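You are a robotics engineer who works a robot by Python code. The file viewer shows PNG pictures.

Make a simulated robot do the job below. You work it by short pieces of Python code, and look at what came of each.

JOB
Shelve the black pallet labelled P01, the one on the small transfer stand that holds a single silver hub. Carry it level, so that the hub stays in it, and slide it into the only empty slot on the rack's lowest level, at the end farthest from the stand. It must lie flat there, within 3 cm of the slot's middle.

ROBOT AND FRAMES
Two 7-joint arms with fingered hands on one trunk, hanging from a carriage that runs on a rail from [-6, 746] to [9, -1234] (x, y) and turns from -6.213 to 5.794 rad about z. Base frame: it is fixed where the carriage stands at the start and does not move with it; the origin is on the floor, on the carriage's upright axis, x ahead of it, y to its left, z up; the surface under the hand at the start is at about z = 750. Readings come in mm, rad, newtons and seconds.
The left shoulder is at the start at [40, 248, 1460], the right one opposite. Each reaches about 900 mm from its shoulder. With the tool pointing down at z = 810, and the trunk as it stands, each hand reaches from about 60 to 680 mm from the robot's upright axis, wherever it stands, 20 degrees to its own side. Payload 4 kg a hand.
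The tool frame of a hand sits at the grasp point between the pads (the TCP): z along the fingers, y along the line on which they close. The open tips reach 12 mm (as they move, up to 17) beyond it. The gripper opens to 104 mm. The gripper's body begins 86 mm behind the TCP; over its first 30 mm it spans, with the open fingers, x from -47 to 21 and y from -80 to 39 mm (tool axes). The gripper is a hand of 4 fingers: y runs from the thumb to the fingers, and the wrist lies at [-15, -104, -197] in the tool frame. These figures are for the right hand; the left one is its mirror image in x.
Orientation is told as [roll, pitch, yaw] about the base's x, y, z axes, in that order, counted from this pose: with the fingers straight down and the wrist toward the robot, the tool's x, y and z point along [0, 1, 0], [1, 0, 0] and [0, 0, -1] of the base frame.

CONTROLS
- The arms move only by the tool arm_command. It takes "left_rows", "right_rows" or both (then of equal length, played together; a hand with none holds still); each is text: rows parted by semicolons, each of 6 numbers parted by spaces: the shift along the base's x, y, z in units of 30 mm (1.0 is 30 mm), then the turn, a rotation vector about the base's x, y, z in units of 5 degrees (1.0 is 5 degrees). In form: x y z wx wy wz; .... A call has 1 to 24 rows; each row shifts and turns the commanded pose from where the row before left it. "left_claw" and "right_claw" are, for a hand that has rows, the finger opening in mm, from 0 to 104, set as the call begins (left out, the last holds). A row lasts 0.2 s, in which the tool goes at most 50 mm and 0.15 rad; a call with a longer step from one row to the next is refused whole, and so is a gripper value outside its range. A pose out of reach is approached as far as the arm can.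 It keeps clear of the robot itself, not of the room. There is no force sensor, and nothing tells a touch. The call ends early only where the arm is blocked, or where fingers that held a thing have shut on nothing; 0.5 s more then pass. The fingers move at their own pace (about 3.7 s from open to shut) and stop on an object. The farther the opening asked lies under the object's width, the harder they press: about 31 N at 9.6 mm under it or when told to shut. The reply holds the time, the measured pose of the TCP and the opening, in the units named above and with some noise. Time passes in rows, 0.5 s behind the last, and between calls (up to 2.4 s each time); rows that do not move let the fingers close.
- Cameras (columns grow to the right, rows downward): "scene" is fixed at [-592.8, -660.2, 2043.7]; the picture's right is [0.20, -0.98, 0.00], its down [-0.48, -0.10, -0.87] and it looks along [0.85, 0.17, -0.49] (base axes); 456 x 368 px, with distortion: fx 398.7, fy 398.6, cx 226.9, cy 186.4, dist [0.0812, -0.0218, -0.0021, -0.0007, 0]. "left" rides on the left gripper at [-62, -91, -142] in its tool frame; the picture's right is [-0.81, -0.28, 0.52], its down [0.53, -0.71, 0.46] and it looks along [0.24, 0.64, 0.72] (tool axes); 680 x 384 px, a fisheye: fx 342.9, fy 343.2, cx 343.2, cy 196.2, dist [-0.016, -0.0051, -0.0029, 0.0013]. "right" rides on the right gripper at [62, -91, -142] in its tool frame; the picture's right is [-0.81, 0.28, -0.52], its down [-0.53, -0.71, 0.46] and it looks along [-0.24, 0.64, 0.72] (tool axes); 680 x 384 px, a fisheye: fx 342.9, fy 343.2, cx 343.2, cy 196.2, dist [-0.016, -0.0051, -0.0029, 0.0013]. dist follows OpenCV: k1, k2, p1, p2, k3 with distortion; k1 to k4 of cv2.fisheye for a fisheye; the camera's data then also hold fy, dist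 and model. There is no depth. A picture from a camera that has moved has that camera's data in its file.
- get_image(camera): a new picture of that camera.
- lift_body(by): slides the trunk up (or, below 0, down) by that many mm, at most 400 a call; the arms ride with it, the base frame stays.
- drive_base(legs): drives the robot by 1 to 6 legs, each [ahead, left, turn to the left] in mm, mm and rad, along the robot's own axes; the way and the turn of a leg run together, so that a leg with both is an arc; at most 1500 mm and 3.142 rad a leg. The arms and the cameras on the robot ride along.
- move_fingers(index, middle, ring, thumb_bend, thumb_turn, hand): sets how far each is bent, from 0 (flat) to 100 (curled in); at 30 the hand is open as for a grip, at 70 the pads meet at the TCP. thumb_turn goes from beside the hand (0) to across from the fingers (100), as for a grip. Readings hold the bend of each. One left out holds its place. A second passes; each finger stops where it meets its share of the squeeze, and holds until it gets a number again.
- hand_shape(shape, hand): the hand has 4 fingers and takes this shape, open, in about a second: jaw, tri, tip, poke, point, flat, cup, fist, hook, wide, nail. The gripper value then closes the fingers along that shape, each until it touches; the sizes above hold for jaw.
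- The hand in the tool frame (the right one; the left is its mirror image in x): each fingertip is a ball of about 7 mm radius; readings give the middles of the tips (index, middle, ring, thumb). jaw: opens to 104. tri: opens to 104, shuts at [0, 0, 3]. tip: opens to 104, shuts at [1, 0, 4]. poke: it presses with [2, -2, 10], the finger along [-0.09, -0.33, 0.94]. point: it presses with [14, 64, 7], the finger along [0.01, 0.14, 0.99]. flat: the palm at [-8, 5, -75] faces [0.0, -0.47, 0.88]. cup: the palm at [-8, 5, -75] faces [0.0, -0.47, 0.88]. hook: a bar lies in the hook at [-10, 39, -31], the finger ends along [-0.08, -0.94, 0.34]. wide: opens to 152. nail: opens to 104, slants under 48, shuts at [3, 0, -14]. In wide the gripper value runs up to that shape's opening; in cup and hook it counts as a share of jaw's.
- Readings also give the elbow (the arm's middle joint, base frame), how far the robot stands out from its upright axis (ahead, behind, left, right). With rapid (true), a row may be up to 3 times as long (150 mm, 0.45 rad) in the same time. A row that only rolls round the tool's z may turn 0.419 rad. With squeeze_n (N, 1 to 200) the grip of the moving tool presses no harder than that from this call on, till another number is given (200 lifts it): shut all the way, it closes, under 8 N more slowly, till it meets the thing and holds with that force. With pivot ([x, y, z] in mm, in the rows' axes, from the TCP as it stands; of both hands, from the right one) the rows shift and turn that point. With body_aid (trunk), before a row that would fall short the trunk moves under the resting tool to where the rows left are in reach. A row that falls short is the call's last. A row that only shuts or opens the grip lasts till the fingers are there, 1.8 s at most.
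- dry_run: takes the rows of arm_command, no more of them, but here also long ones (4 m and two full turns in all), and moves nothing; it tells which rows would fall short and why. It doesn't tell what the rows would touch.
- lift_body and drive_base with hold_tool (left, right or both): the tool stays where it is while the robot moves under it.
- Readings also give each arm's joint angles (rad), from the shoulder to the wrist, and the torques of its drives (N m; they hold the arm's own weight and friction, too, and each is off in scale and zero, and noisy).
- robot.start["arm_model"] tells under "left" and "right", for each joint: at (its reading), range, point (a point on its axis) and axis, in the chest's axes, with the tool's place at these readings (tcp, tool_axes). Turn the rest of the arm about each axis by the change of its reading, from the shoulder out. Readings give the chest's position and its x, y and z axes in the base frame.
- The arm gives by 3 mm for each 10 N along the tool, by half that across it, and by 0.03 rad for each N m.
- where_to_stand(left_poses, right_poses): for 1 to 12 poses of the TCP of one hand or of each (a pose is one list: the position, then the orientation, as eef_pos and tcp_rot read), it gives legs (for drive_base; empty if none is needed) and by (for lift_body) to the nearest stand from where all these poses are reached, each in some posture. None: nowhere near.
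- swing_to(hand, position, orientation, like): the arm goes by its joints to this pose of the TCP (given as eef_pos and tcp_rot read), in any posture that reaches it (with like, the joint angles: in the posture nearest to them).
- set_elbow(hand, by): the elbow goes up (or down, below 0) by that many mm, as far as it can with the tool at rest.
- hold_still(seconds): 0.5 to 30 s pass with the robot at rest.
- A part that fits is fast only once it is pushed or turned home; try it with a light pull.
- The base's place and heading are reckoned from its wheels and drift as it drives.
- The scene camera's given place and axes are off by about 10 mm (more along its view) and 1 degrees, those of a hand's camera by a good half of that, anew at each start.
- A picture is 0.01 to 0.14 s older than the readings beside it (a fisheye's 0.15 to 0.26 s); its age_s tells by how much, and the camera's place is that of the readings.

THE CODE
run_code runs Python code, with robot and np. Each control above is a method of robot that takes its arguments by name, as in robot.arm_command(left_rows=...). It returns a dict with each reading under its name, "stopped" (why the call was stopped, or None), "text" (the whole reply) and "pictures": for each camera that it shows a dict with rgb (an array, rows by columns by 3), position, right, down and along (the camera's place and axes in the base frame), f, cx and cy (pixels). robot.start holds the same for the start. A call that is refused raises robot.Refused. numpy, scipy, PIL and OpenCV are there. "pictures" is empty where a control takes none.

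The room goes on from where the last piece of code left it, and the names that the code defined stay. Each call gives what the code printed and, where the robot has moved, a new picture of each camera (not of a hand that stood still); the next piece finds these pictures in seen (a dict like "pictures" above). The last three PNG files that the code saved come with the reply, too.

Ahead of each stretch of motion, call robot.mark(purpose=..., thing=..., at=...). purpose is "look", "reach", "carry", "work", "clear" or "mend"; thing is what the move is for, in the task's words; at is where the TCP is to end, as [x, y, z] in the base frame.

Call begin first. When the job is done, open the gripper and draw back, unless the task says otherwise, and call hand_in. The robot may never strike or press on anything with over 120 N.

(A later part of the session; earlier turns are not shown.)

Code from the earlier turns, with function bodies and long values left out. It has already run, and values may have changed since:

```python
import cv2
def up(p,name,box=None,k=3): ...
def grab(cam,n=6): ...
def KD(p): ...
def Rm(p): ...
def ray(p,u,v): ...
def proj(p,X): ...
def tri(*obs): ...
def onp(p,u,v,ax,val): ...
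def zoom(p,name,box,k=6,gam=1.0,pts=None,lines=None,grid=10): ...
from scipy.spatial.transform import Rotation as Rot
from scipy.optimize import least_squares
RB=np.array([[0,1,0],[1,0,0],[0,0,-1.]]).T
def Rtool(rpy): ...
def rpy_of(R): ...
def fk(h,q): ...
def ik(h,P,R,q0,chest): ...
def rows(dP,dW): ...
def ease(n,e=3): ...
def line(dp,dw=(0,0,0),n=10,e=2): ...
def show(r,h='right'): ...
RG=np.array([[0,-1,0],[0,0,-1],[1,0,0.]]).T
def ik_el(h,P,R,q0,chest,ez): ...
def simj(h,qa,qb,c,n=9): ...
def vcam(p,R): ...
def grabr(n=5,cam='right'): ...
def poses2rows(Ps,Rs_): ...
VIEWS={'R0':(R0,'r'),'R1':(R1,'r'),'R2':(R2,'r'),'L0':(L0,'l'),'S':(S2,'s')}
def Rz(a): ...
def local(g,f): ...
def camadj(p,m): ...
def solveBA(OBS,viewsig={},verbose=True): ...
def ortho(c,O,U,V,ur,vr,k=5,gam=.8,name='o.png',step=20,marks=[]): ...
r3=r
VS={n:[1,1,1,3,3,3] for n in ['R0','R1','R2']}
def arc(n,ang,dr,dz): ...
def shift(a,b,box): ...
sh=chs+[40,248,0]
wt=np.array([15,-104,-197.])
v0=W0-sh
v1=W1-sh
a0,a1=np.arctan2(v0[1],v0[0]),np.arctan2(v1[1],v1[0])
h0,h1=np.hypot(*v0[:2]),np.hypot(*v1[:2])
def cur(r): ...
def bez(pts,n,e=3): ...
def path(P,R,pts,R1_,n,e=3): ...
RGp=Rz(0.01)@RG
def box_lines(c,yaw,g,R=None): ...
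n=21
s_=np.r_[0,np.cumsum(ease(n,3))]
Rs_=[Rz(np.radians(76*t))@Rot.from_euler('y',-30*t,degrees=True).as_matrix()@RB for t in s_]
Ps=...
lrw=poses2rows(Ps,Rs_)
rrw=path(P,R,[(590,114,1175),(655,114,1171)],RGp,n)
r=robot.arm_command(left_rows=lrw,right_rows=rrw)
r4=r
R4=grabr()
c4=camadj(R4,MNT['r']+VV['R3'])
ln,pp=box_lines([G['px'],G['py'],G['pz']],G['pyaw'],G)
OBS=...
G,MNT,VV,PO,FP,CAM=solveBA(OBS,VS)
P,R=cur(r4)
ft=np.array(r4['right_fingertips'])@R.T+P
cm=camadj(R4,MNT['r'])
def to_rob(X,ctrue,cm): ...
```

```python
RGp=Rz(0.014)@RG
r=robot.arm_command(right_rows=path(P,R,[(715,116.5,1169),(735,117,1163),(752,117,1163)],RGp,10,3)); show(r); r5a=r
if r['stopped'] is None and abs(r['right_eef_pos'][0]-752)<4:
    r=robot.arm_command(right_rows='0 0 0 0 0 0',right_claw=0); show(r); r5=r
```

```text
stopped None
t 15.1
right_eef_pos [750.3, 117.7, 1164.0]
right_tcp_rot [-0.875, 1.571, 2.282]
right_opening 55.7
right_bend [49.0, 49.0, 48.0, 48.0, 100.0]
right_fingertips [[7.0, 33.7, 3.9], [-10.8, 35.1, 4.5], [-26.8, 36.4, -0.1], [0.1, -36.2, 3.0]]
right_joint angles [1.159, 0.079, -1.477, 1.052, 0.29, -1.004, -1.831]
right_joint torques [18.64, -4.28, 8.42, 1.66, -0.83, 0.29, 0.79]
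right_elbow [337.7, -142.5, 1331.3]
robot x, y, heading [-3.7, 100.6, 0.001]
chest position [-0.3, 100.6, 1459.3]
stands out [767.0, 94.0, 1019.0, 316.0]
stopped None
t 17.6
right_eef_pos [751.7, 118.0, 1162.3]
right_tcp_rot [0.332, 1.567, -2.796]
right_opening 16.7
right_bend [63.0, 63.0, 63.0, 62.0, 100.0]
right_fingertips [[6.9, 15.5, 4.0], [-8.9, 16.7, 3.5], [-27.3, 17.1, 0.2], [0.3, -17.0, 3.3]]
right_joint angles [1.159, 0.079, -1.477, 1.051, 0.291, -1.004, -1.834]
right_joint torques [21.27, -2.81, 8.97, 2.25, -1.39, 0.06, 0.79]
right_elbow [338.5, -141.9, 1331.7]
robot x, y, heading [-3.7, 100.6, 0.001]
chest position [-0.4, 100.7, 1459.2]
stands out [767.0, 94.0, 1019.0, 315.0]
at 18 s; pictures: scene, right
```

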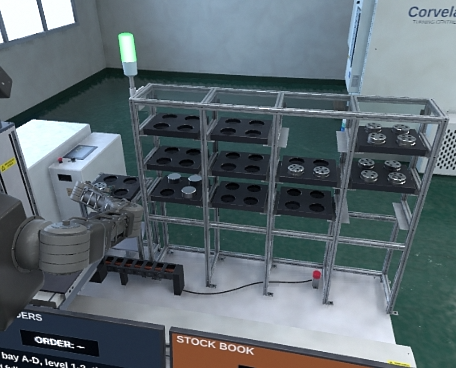

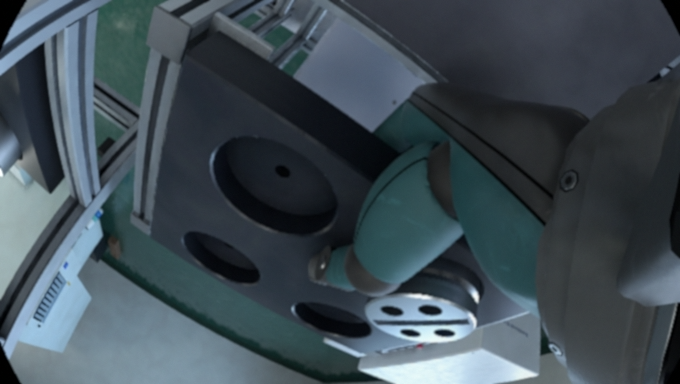

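```python
R5=grabr(); c5=camadj(R5,MNT['r']+VV['R4'])
ln,pp=box_lines([G['px'],G['py'],G['pz']],G['pyaw'],G)
zoom(c5,'r.png',(100,0,540,384),k=3.1,gam=.6,grid=20,lines=ln,pts=pp+[FP['plR']]+[FP['hub%d'%i] for i in (1,2,3,4)])
```

```text
at 18 s; pictures: r.png
```

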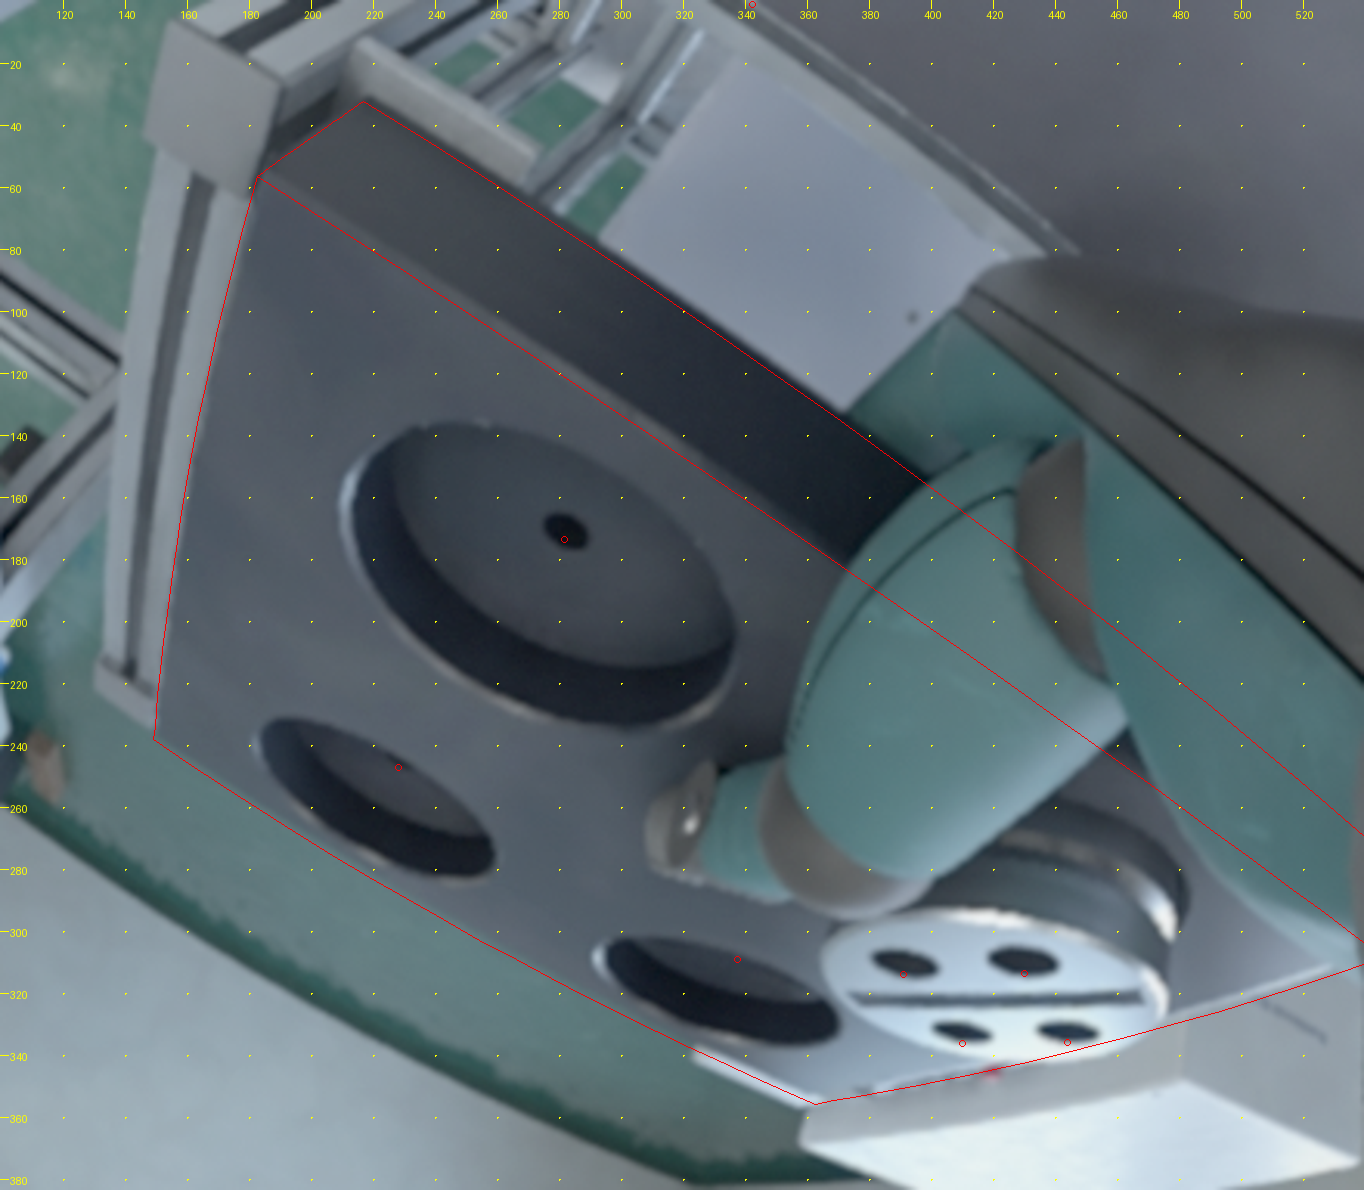

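```python
robot.mark(purpose="carry",thing="black pallet P01",at=[760,-940,1184])
r=robot.arm_command(right_rows=line([-4,0,42],n=7,e=3)); show(r); r6=r
```

```text
stopped None
t 19.9
right_eef_pos [747.7, 115.6, 1203.5]
right_tcp_rot [1.67, 1.566, -1.449]
right_opening 16.9
right_bend [62.0, 62.0, 63.0, 63.0, 100.0]
right_fingertips [[3.6, 17.0, 4.2], [-10.5, 17.4, 4.0], [-27.9, 17.1, -0.1], [0.9, -16.0, 2.5]]
right_joint angles [1.206, 0.124, -1.447, 1.159, 0.335, -1.079, -1.873]
right_joint torques [27.2, -5.66, 13.07, 4.03, -3.27, 1.11, 0.63]
right_elbow [346.2, -156.3, 1347.1]
robot x, y, heading [-3.7, 100.6, 0.001]
chest position [-1.1, 99.9, 1459.5]
stands out [762.0, 94.0, 1019.0, 331.0]
at 20 s; pictures: scene, right
```

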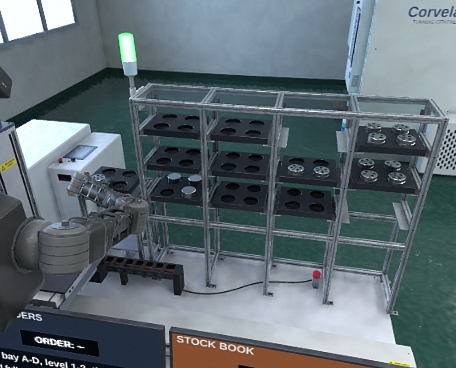

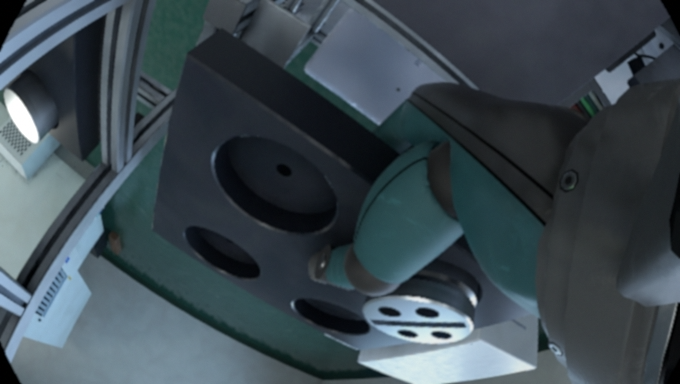

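```python
R6=grabr(); c6=camadj(R6,MNT['r']+VV['R4'])
zoom(c6,'r.png',(130,10,360,300),k=4.6,gam=.55,grid=10)
zoom(c6,'r2.png',(270,240,540,384),k=5,gam=.6,grid=10)
def blob(p,u,v,w=9,h=9):
    g=cv2.cvtColor(p['rgb'],cv2.COLOR_RGB2GRAY).astype(float); u0,v0=int(round(u)),int(round(v))
    a=g[v0-h:v0+h+1,u0-w:u0+w+1]; lo=a[h-2:h+3,w-3:w+4].min(); t=(lo+np.percentile(a,75))/2
    n_,lab=cv2.connectedComponents((a<t).astype(np.uint8)); sub=a[h-2:h+3,w-3:w+4]; i,j=np.unravel_index(sub.argmin(),sub.shape); m=(lab==lab[h-2+i,w-3+j])*(t-a)
    yy,xx=np.mgrid[:2*h+1,:2*w+1]; return (round(u0-w+(m*xx).sum()/m.sum(),1),round(v0-h+(m*yy).sum()/m.sum(),1))
F5={'hFR':blob(R5,282,171,12,10),'hub4':blob(R5,391,310,15,8),'hub3':blob(R5,429,309,15,8),'hub1':blob(R5,410,332,14,6),'hub2':blob(R5,444,332,14,6)}
F6={'hFR':blob(R6,283,169,12,10),'hub4':blob(R6,389,311,15,8),'hub3':blob(R6,427,312,15,8),'hub1':blob(R6,407,333,14,6),'hub2':blob(R6,441,334,14,6)}
print(F5,F6)
```

```text
{'hFR': (np.float64(282.3), np.float64(170.9)), 'hub4': (np.float64(391.4), np.float64(310.4)), 'hub3': (np.float64(429.6), np.float64(309.7)), 'hub1': (np.float64(409.6), np.float64(332.5)), 'hub2': (np.float64(444.0), np.float64(332.5))} {'hFR': (np.float64(283.6), np.float64(169.8)), 'hub4': (np.float64(388.9), np.float64(311.3)), 'hub3': (np.float64(426.6), np.float64(312.2)), 'hub1': (np.float64(407.1), np.float64(333.2)), 'hub2': (np.float64(440.9), np.float64(334.6))}
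at 20 s; pictures: r.png, r2.png
```

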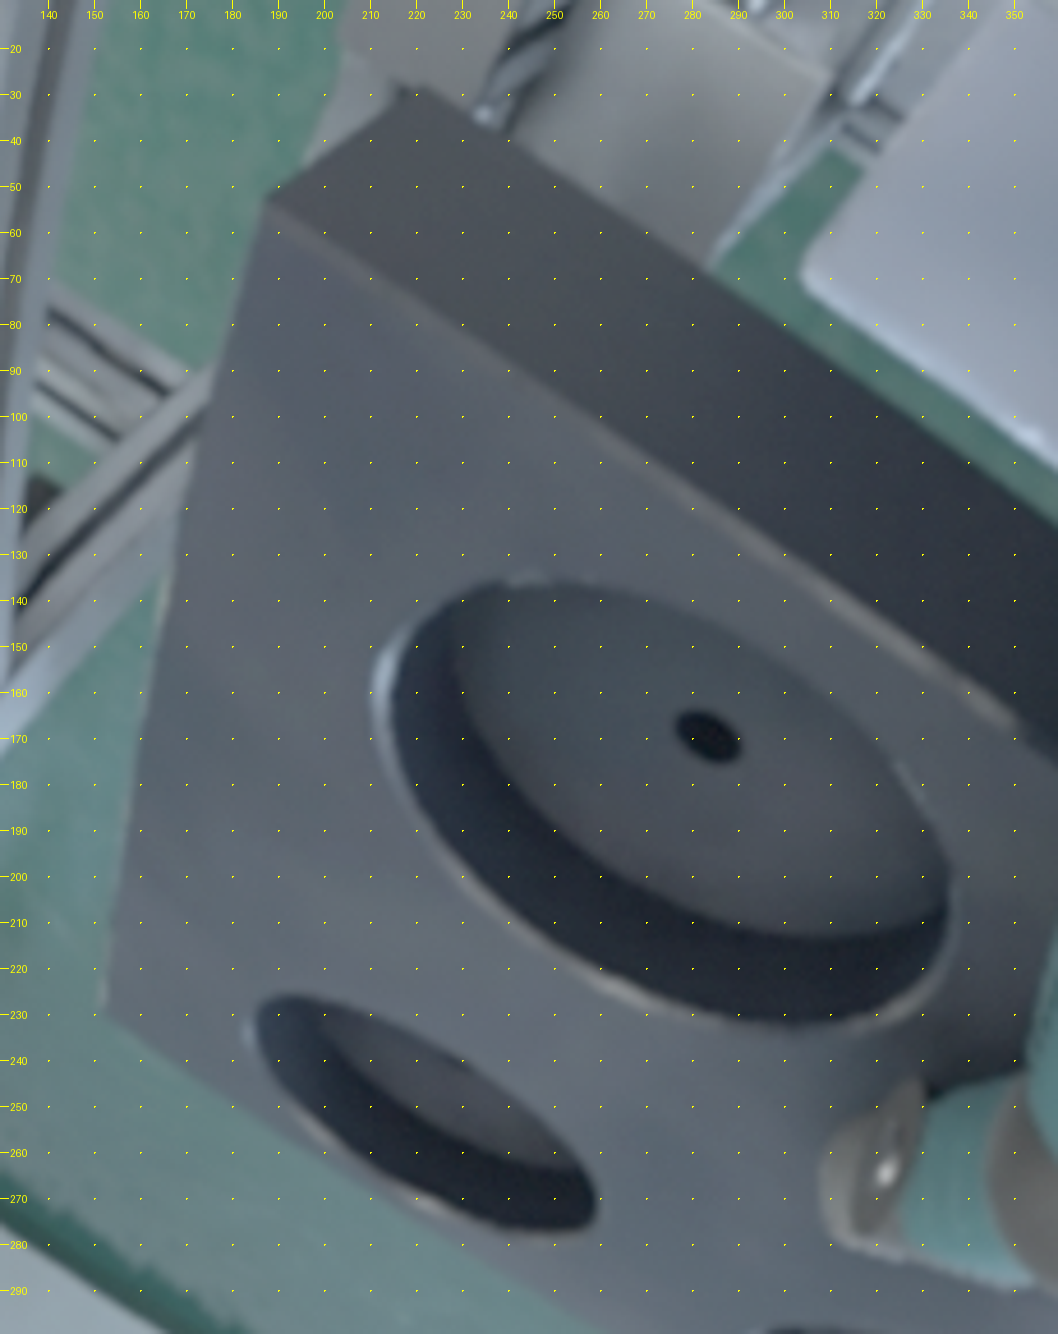

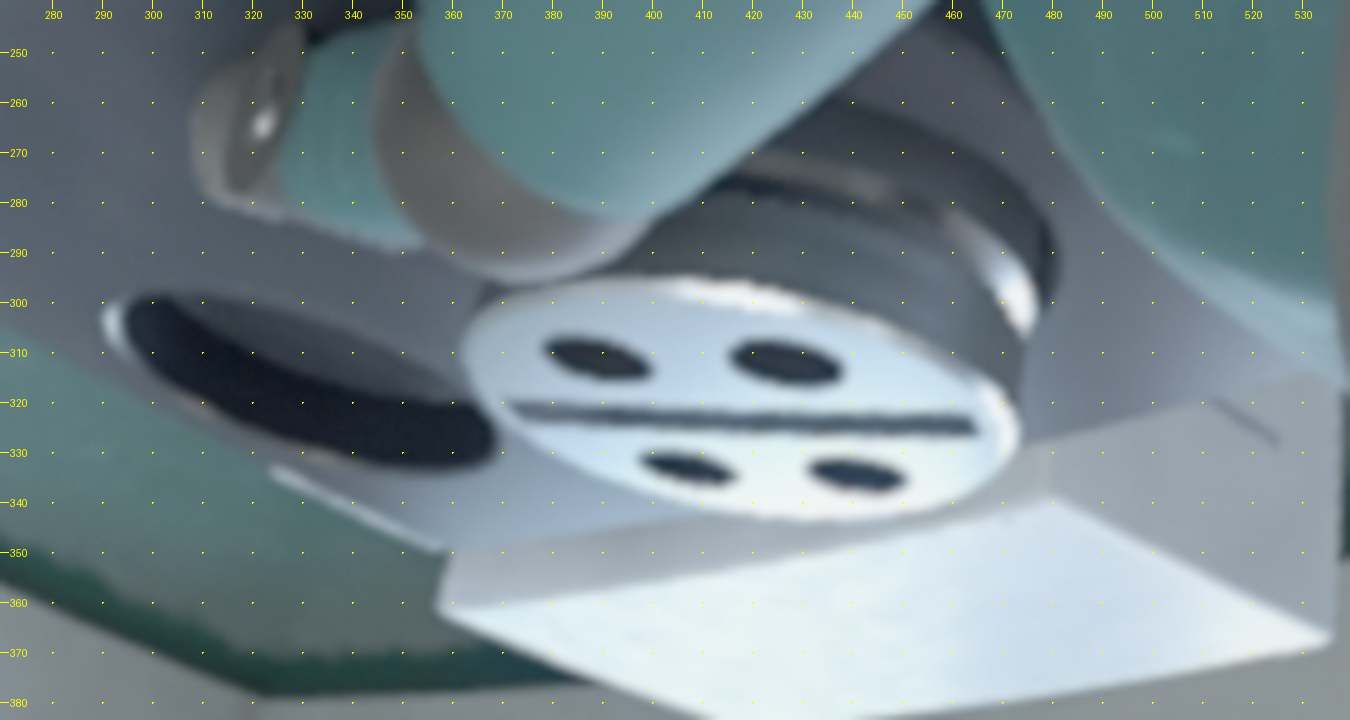

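```python
F5.update({'tFR':(183,55),'uFR':(217,30.5),'tBR':(149.5,236),'tBL':(361,352.5)})
F6.update({'tFR':(186.5,53),'uFR':(220.5,28),'tBR':(151.7,230),'tBL':(358.5,349)})
VIEWS['R5']=(R5,'r'); VS['R5']=[2,2,2,5,5,5]
OBS=[o for o in OBS if o[1]!='R5' and not(o[0].startswith('P.s') and o[1]!='R4')]+[(k if k.startswith('hub') else 'P.'+k,'R5',float(v[0]),float(v[1])) for k,v in F5.items()]+[('estop','R5',419.3,345.5)]
G,MNT,VV,PO,FP,CAM=solveBA(OBS,VS)
PC=np.array([G['px'],G['py'],G['pz']])
LOC={k:(Rz(G['pyaw']).T@(FP[k]-PC) if k.startswith('hub') else np.array(local(G,k))) for k in F5}
BIAS={k:np.array(F5[k])-proj(CAM['R5'],PC+Rz(G['pyaw'])@LOC[k])[0] for k in F5}
def pnp(c,F,x0):
    ks=list(F); L=np.array([LOC[k] for k in ks]); U=np.array([np.array(F[k])-BIAS[k] for k in ks])
    s=least_squares(lambda x:(proj(c,x[:3]+Rot.from_rotvec(x[3:]).apply(L))-U).ravel(),np.r_[x0,0,0,0],x_scale=[1,1,1,.01,.01,.01])
    print('centre top',s.x[:3].round(1),'rot deg',np.degrees(s.x[3:]).round(2),'rms',s.fun.std().round(2)); return s.x
x5=pnp(camadj(R5,MNT['r']),F5,PC); x6=pnp(camadj(R6,MNT['r']),F6,PC+[0,0,40])
P,R=cur(r6); print(np.degrees(Rot.from_matrix(R@RG.T).as_rotvec()))
print(robot.dry_run(right_rows=path(P,R,[(600,116,1208),(520,110,1212),(520,0,1212),(520,-150,1212)],R,20))['text'])
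```

```text
{'D': (176.786, 1.19), 'W': (204.326, 1.16), 'T': (22.544, 0.3), 'a': (49.225, 0.4), 'b': (46.084, 0.3), 'pd': (12.985, 0.34), 'px': (778.68, 2.38), 'py': (119.488, 1.49), 'pz': (1172.606, 2.26), 'pyaw': (0.015, 0.0), 'rx': (785.336, 2.67), 'ry': (-175.108, 1.29), 'rz': (1194.633, 2.34), 'ryaw': (0.006, 0.0), 'bp': (255.066, 1.47), 'lp': (143.874, 0.86), 'li': (87.013, 0.58), 'lf': (-94.649, 1.2), 'lb': (82.518, 2.24), 'sli': (77.16, 0.67), 'slf': (-95.44, 1.1), 'plz': (1096.729, 2.81)}
{'r': [5.5, 8.2, -2.5, 0.0, -2.6, -2.2], 'l': [-1.1, 3.3, 3.4, 4.3, 5.8, 10.3], 's': [-5.8, -3.1, 3.5, 15.5, 1.5, 0.6]}
{'R0': [0.0, 0.5, 0.1, -0.3, 3.6, 0.0], 'R1': [0.1, -0.4, -0.4, -1.7, -7.0, 2.9], 'R2': [-0.2, 1.4, 0.9, 19.0, -5.6, 3.9], 'L0': [-0.0, 0.0, 0.0, 0.1, 0.1, 0.2], 'S': [-0.0, -0.0, 0.0, 0.1, 0.0, 0.0], 'R3': [0.6, -0.1, 1.7, 0.1, 1.5, -1.7], 'R4': [0.2, -0.8, -0.5, -1.2, -0.5, 0.1], 'R5': [-0.0, 0.4, -1.3, 1.8, -0.5, -0.8]}
{'A1': [-1.8, -1.3, 0.4], 'A2': [-2.1, 1.2, 0.1], 'A3': [1.0, -0.4, -0.0], 'B1': [0.1, 0.7, 0.1], 'B2': [0.0, -0.6, 0.1], 'B3': [1.4, 0.8, 0.0], 'C1': [0.2, -0.4, -0.1], 'C2': [-0.6, 0.6, 0.0], 'C3': [0.0, 0.0, 0.0], 'D1': [-0.0, -0.0, -0.0], 'D2': [0.9, -0.7, 0.3], 'D3': [0.4, 0.5, 0.6]}
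{'bil': [734.5, -222.0, 1216.0], 'bil2': [832.0, -129.7, 1216.2], 'box': [773.1, 537.4, 776.9], 'estop': [1751.1, 1069.0, 726.3], 'foot': [694.7, -328.3, 747.8], 'hub1': [744.3, 172.2, 1193.0], 'hub2': [727.3, 180.7, 1193.0], 'hub3': [714.7, 156.8, 1193.1], 'hub4': [731.9, 148.2, 1193.0], 'mc1': [2277.2, 845.6, 724.0], 'mc2': [1578.9, 1868.5, 696.1], 'plL': [669.3, 190.4, 1096.6], 'plR': [672.4, 47.4, 1096.9], 'scr': [683.5, -48.3, 1319.0]}
rms 0.5884376737667165 [(('D1.lFR', 'S'), [2.6, -1.4])]
centre top [ 779.4  119.4 1171.2] rot deg [-0.1   0.06  0.82] rms 0.0
centre top [ 775.5  116.4 1212. ] rot deg [0.61 1.39 0.32] rms 0.38
[-0.27313905 -0.03030531  1.29446122]
every row is in reach
right fingertips at the last pose, as now bent (base frame): [[524.0, -153.0, 1196.0], [524.0, -138.0, 1196.0], [519.0, -121.0, 1196.0], [522.0, -150.0, 1229.0]]
at 20 s; pictures: scene
```

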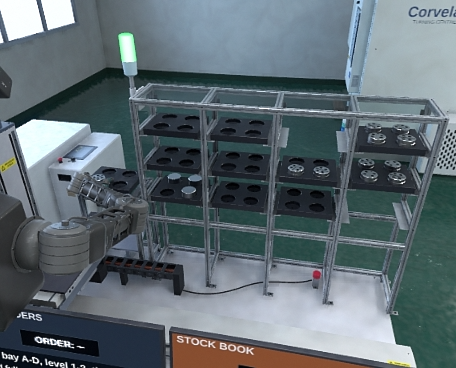

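```python
from scipy.ndimage import gaussian_filter1d
def poly(pts,n,e=3,sm=25):
    pts=np.array(pts,float); L=np.r_[0,np.cumsum(np.linalg.norm(np.diff(pts,axis=0),axis=1))]; t=np.linspace(0,L[-1],int(L[-1])+1)
    C=np.array([np.interp(t,L,pts[:,j]) for j in range(3)]).T; k=len(C)
    C=gaussian_filter1d(np.r_[2*C[0]-C[:0:-1],C,2*C[-1]-C[-2::-1]],sm,axis=0)[k-1:2*k-1]
    s=np.r_[0,np.cumsum(ease(n,e))]; return np.array([np.interp(s*L[-1],t,C[:,j]) for j in range(3)]).T,s
C,s=poly([P,(530,102,1208),(530,-200,1208)],24,5,25)
print(C.round().tolist())
print('post clearance',min(np.hypot(max(683-(c[0]+117),0),max((c[1]-102)+38,0)) for c in C))
w=np.radians([-0.6,-1.4,0.1]); ws=np.r_[ease(8,2),np.zeros(16)]
r=robot.arm_command(right_rows=rows(np.diff(C,axis=0),np.outer(ws,w))); show(r); r7=r
print(r['left_eef_pos'],r['left_elbow'])
```

```text
[[748.0, 116.0, 1204.0], [743.0, 115.0, 1204.0], [734.0, 115.0, 1204.0], [720.0, 114.0, 1204.0], [702.0, 113.0, 1204.0], [679.0, 111.0, 1205.0], [652.0, 110.0, 1205.0], [625.0, 108.0, 1206.0], [597.0, 106.0, 1207.0], [571.0, 104.0, 1207.0], [548.0, 98.0, 1208.0], [534.0, 83.0, 1208.0], [530.0, 60.0, 1208.0], [530.0, 33.0, 1208.0], [530.0, 5.0, 1208.0], [530.0, -22.0, 1208.0], [530.0, -49.0, 1208.0], [530.0, -77.0, 1208.0], [530.0, -104.0, 1208.0], [530.0, -132.0, 1208.0], [530.0, -154.0, 1208.0], [530.0, -173.0, 1208.0], [530.0, -186.0, 1208.0], [530.0, -195.0, 1208.0], [530.0, -200.0, 1208.0]]
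post clearance 35.5182890285389
stopped None
t 25.1
right_eef_pos [530.7, -199.6, 1209.6]
right_tcp_rot [2.662, 1.545, -0.462]
right_opening 16.0
right_bend [62.0, 62.0, 63.0, 63.0, 100.0]
right_fingertips [[3.7, 17.8, 4.7], [-10.5, 17.4, 4.0], [-26.3, 15.8, 1.0], [-0.9, -15.6, 2.7]]
right_joint angles [1.044, 1.347, -1.52, 2.307, 0.175, -0.962, -1.703]
right_joint torques [14.72, 4.25, 15.44, 3.97, -3.3, 0.41, 0.71]
right_elbow [129.6, -457.9, 1413.4]
robot x, y, heading [-3.7, 100.6, 0.001]
chest position [-1.5, 101.0, 1461.4]
stands out [546.0, 94.0, 1019.0, 627.0]
[194.1, 1051.0, 1506.0] [70.8, 654.9, 1355.5]
at 25 s; pictures: scene, right
```

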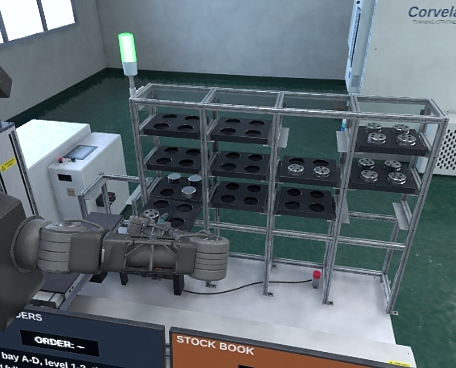

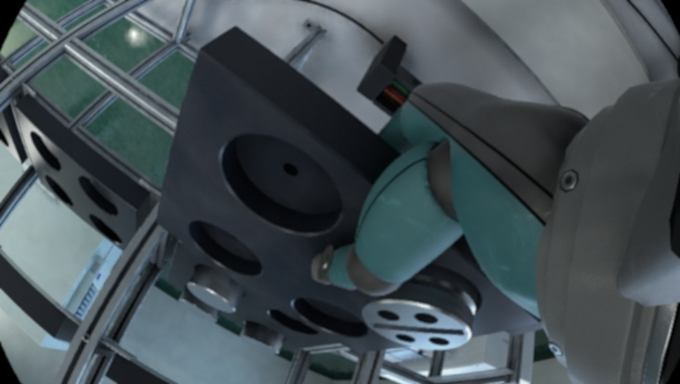

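```python
R7=grabr(); S7=grabr(6,'scene'); c7=camadj(R7,MNT['r'])
zoom(c7,'r.png',(130,10,360,300),k=4.6,gam=.55,grid=10)
zoom(c7,'r2.png',(270,240,540,384),k=5,gam=.6,grid=10)
zoom(c7,'r3.png',(0,60,220,384),k=4.2,gam=.6,grid=10)
F7={'hFR':blob(R7,291,169,12,10),'hub4':blob(R7,388,315,15,8),'hub3':blob(R7,425,318,15,8),'hub1':blob(R7,406,338,14,6),'hub2':blob(R7,439,341,14,6)}
print(F7)
```

```text
{'hFR': (np.float64(290.2), np.float64(168.9)), 'hub4': (np.float64(387.7), np.float64(314.9)), 'hub3': (np.float64(425.3), np.float64(317.7)), 'hub1': (np.float64(404.6), np.float64(337.6)), 'hub2': (np.float64(438.6), np.float64(340.8))}
at 25 s; pictures: r.png, r2.png, r3.png
```

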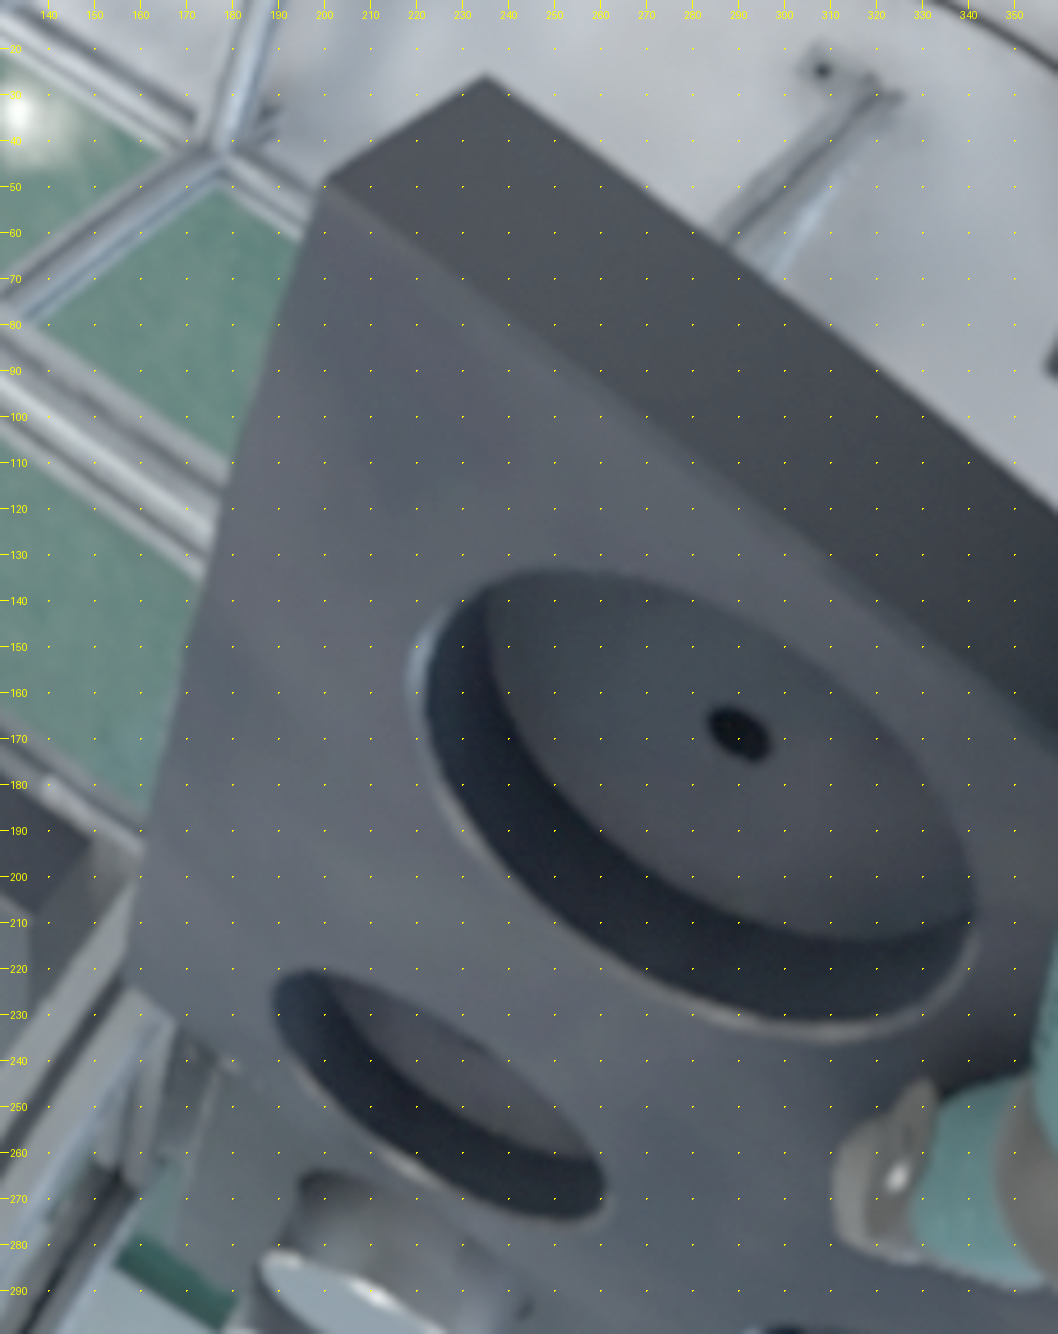

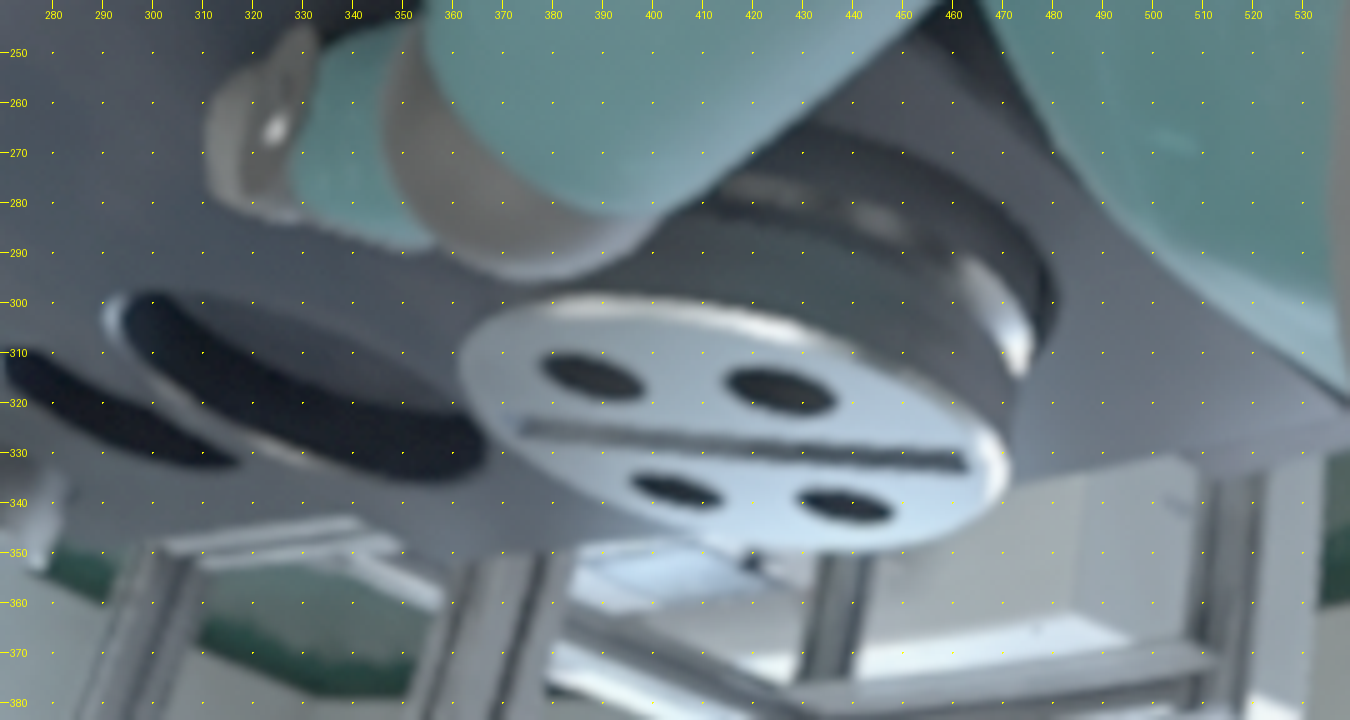

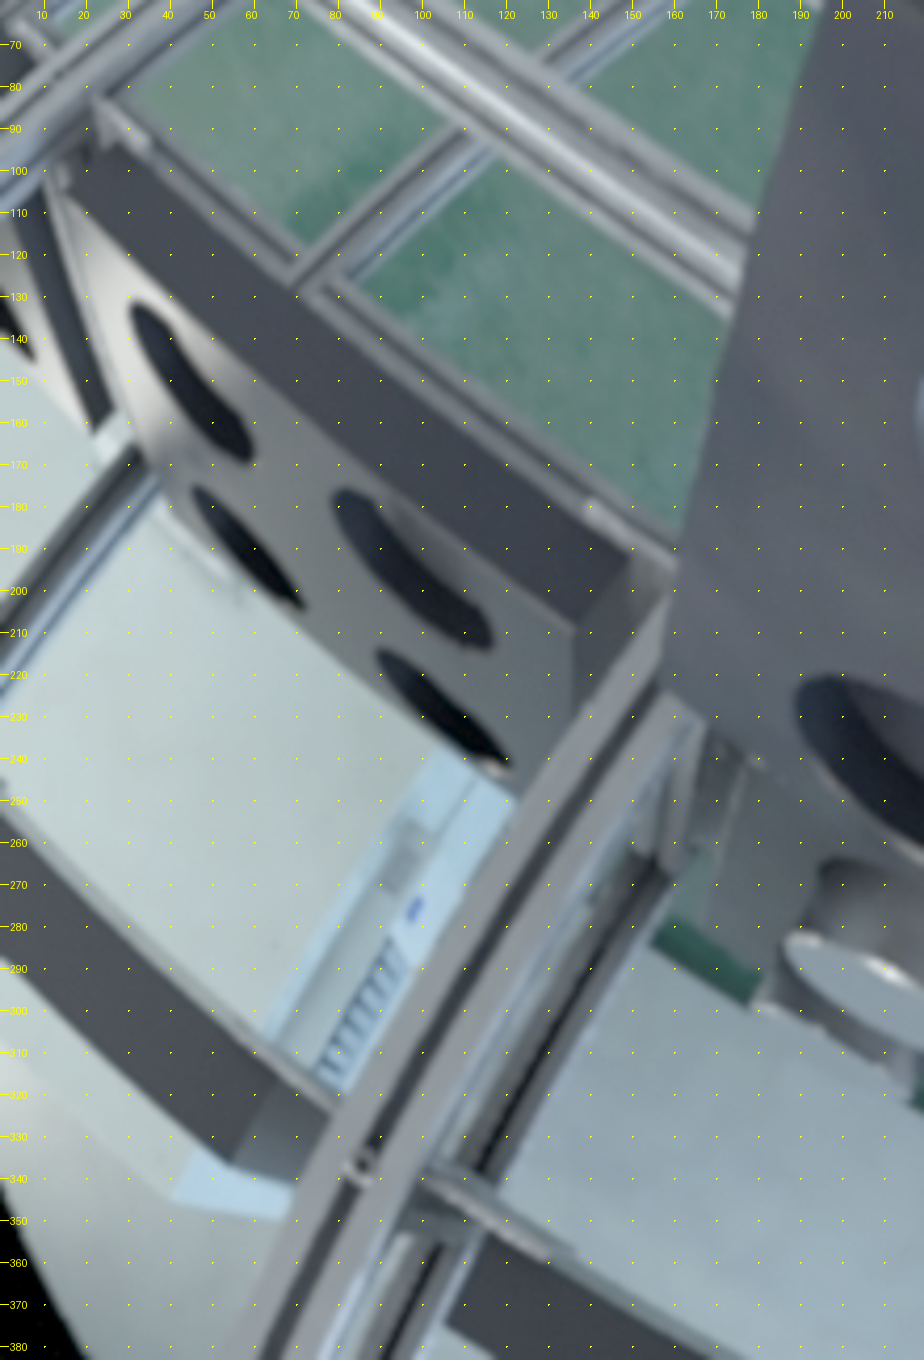

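```python
F7.update({'tFR':(199.5,48.5),'uFR':(235,25),'tBR':(155.5,222.5)})
x7=pnp(c7,F7,PC+[-220,-320,40])
P,R=cur(r7); print(np.degrees(Rot.from_matrix(R@RG.T).as_rotvec()))
for n_ in ['tBL','tBR','uBL','uBR','tFL','tFR']: print(n_,(x7[:3]+Rot.from_rotvec(x7[3:]).apply(local(G,n_))).round(1))
def slot(b,l): return np.array([G['rx'],G['ry'],G['rz']])+Rz(G['ryaw'])@[0,-b*G['bp'],l*G['lp']]
print(slot(3,0))
ln=box_lines(slot(1,0),G['ryaw'],G)[0]+box_lines(slot(1,1),G['ryaw'],G)[0]+box_lines(slot(0,1),G['ryaw'],G)[0]+box_lines(x7[:3],0,G,Rot.from_rotvec(x7[3:]).as_matrix())[0]
zoom(c7,'r.png',(0,0,560,384),k=2.5,gam=.6,grid=20,lines=ln,pts=[FP['foot']])
cs=dict(CAM['S']);cs['rgb']=S7['rgb']
zoom(cs,'s.png',(0,100,456,368),k=3,gam=.8,grid=20,lines=box_lines(slot(3,0),G['ryaw'],G)[0])
for uv in [(0,200),(100,295),(220,370)]: print(onp(CAM['R1'],*uv,1,242))
```

```text
centre top [ 559.  -196.9 1217.7] rot deg [ 3.05  0.47 -0.64] rms 0.29
[-0.67043308 -1.31723987  1.0079289 ]
tBL [ 648.6  -95.8 1222.4]
tBR [ 646.2 -299.8 1211.6]
uBL [ 648.4  -94.6 1199.9]
uBR [ 646.1 -298.6 1189.1]
tFL [ 471.8  -93.9 1223.9]
tFR [ 469.5 -297.9 1213.1]
[ 790.25449116 -940.28899024 1194.63292339]
[ 321.4  242.  1522.3]
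[ 317.5  242.  1375. ]
[ 314.8  242.  1164.6]
at 25 s; pictures: r.png, s.png
```

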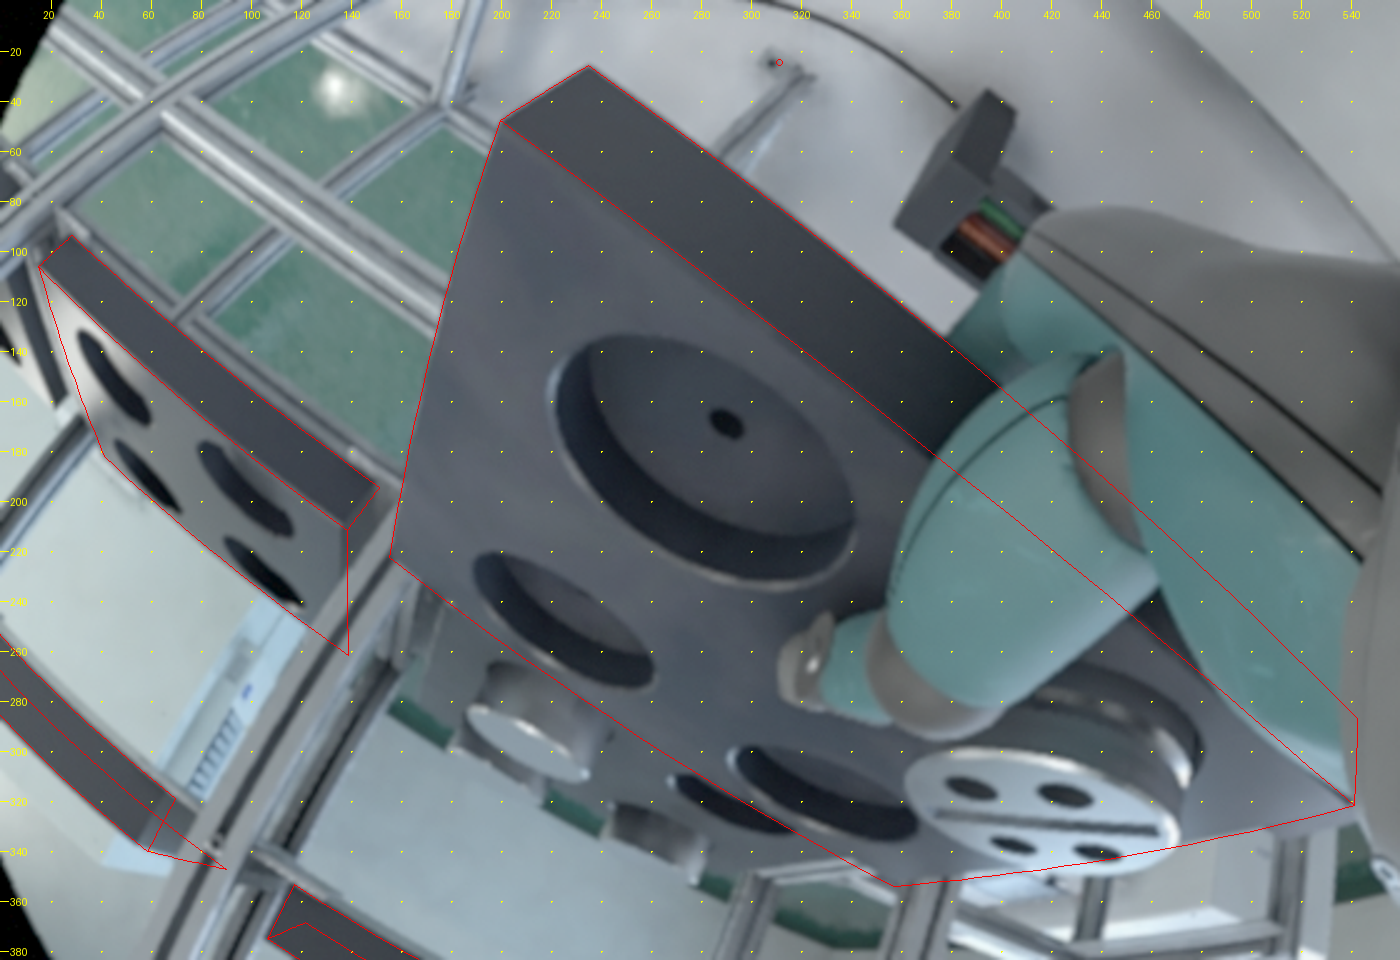

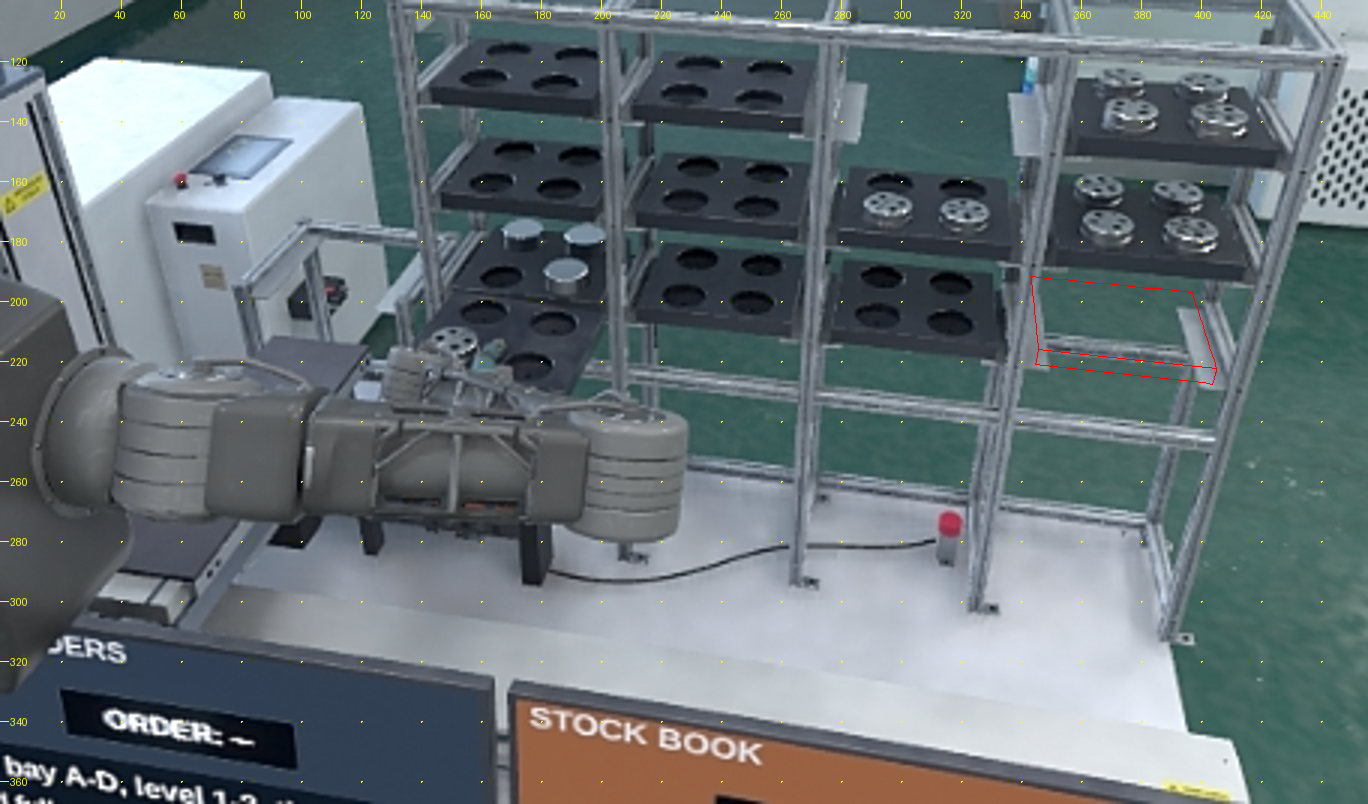

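```python
r=robot.arm_command(right_rows=line([0,-10,0],np.radians([-3.1,-0.5,1.0]),n=4,e=2)); show(r); r8=r
```

```text
stopped None
t 26.4
right_eef_pos [529.6, -208.1, 1209.0]
right_tcp_rot [2.009, 1.495, -1.095]
right_opening 16.1
right_bend [63.0, 63.0, 63.0, 63.0, 100.0]
right_fingertips [[3.6, 15.0, 3.5], [-10.8, 17.5, 3.0], [-27.8, 17.1, -0.9], [-2.1, -16.2, 2.6]]
right_joint angles [1.04, 1.368, -1.527, 2.306, 0.152, -0.956, -1.745]
right_joint torques [14.17, 4.17, 14.4, 3.74, -3.24, 0.28, 0.61]
right_elbow [123.5, -459.5, 1414.4]
robot x, y, heading [-3.7, 100.6, 0.001]
chest position [-1.5, 101.0, 1461.4]
stands out [545.0, 94.0, 1019.0, 629.0]
at 26 s; pictures: scene, right
```

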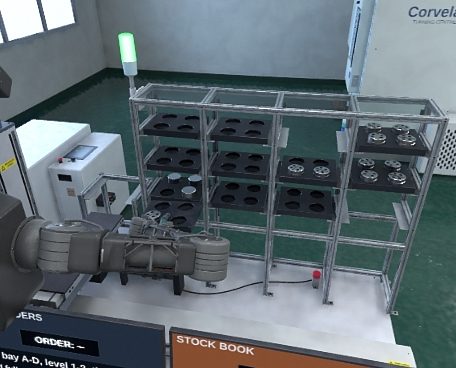

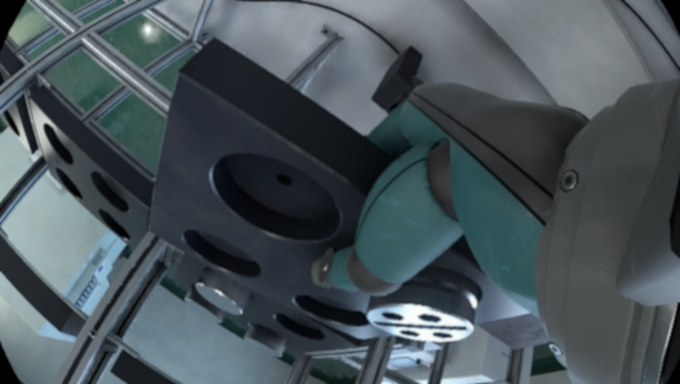

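```python
R8=grabr(); c8=camadj(R8,MNT['r'])
F8={'hFR':blob(R8,284,180,12,10),'hub4':blob(R8,391,313,15,8),'hub3':blob(R8,430,314,15,8),'hub1':blob(R8,409,333,14,6),'hub2':blob(R8,443,335,14,6),'tFR':(180,70),'uFR':(214,39),'tBR':(148,228)}
x8=pnp(c8,F8,x7[:3])
ln=box_lines(x8[:3],0,G,Rot.from_rotvec(x8[3:]).as_matrix())[0]
zoom(c8,'r.png',(120,0,560,384),k=3.1,gam=.6,grid=20,lines=ln)
zoom(c8,'r2.png',(130,10,360,300),k=4.6,gam=.55,grid=10)
```

```text
centre top [ 558.3 -204.3 1217.5] rot deg [-6.74  2.15 -0.88] rms 0.81
at 26 s; pictures: r.png, r2.png
```

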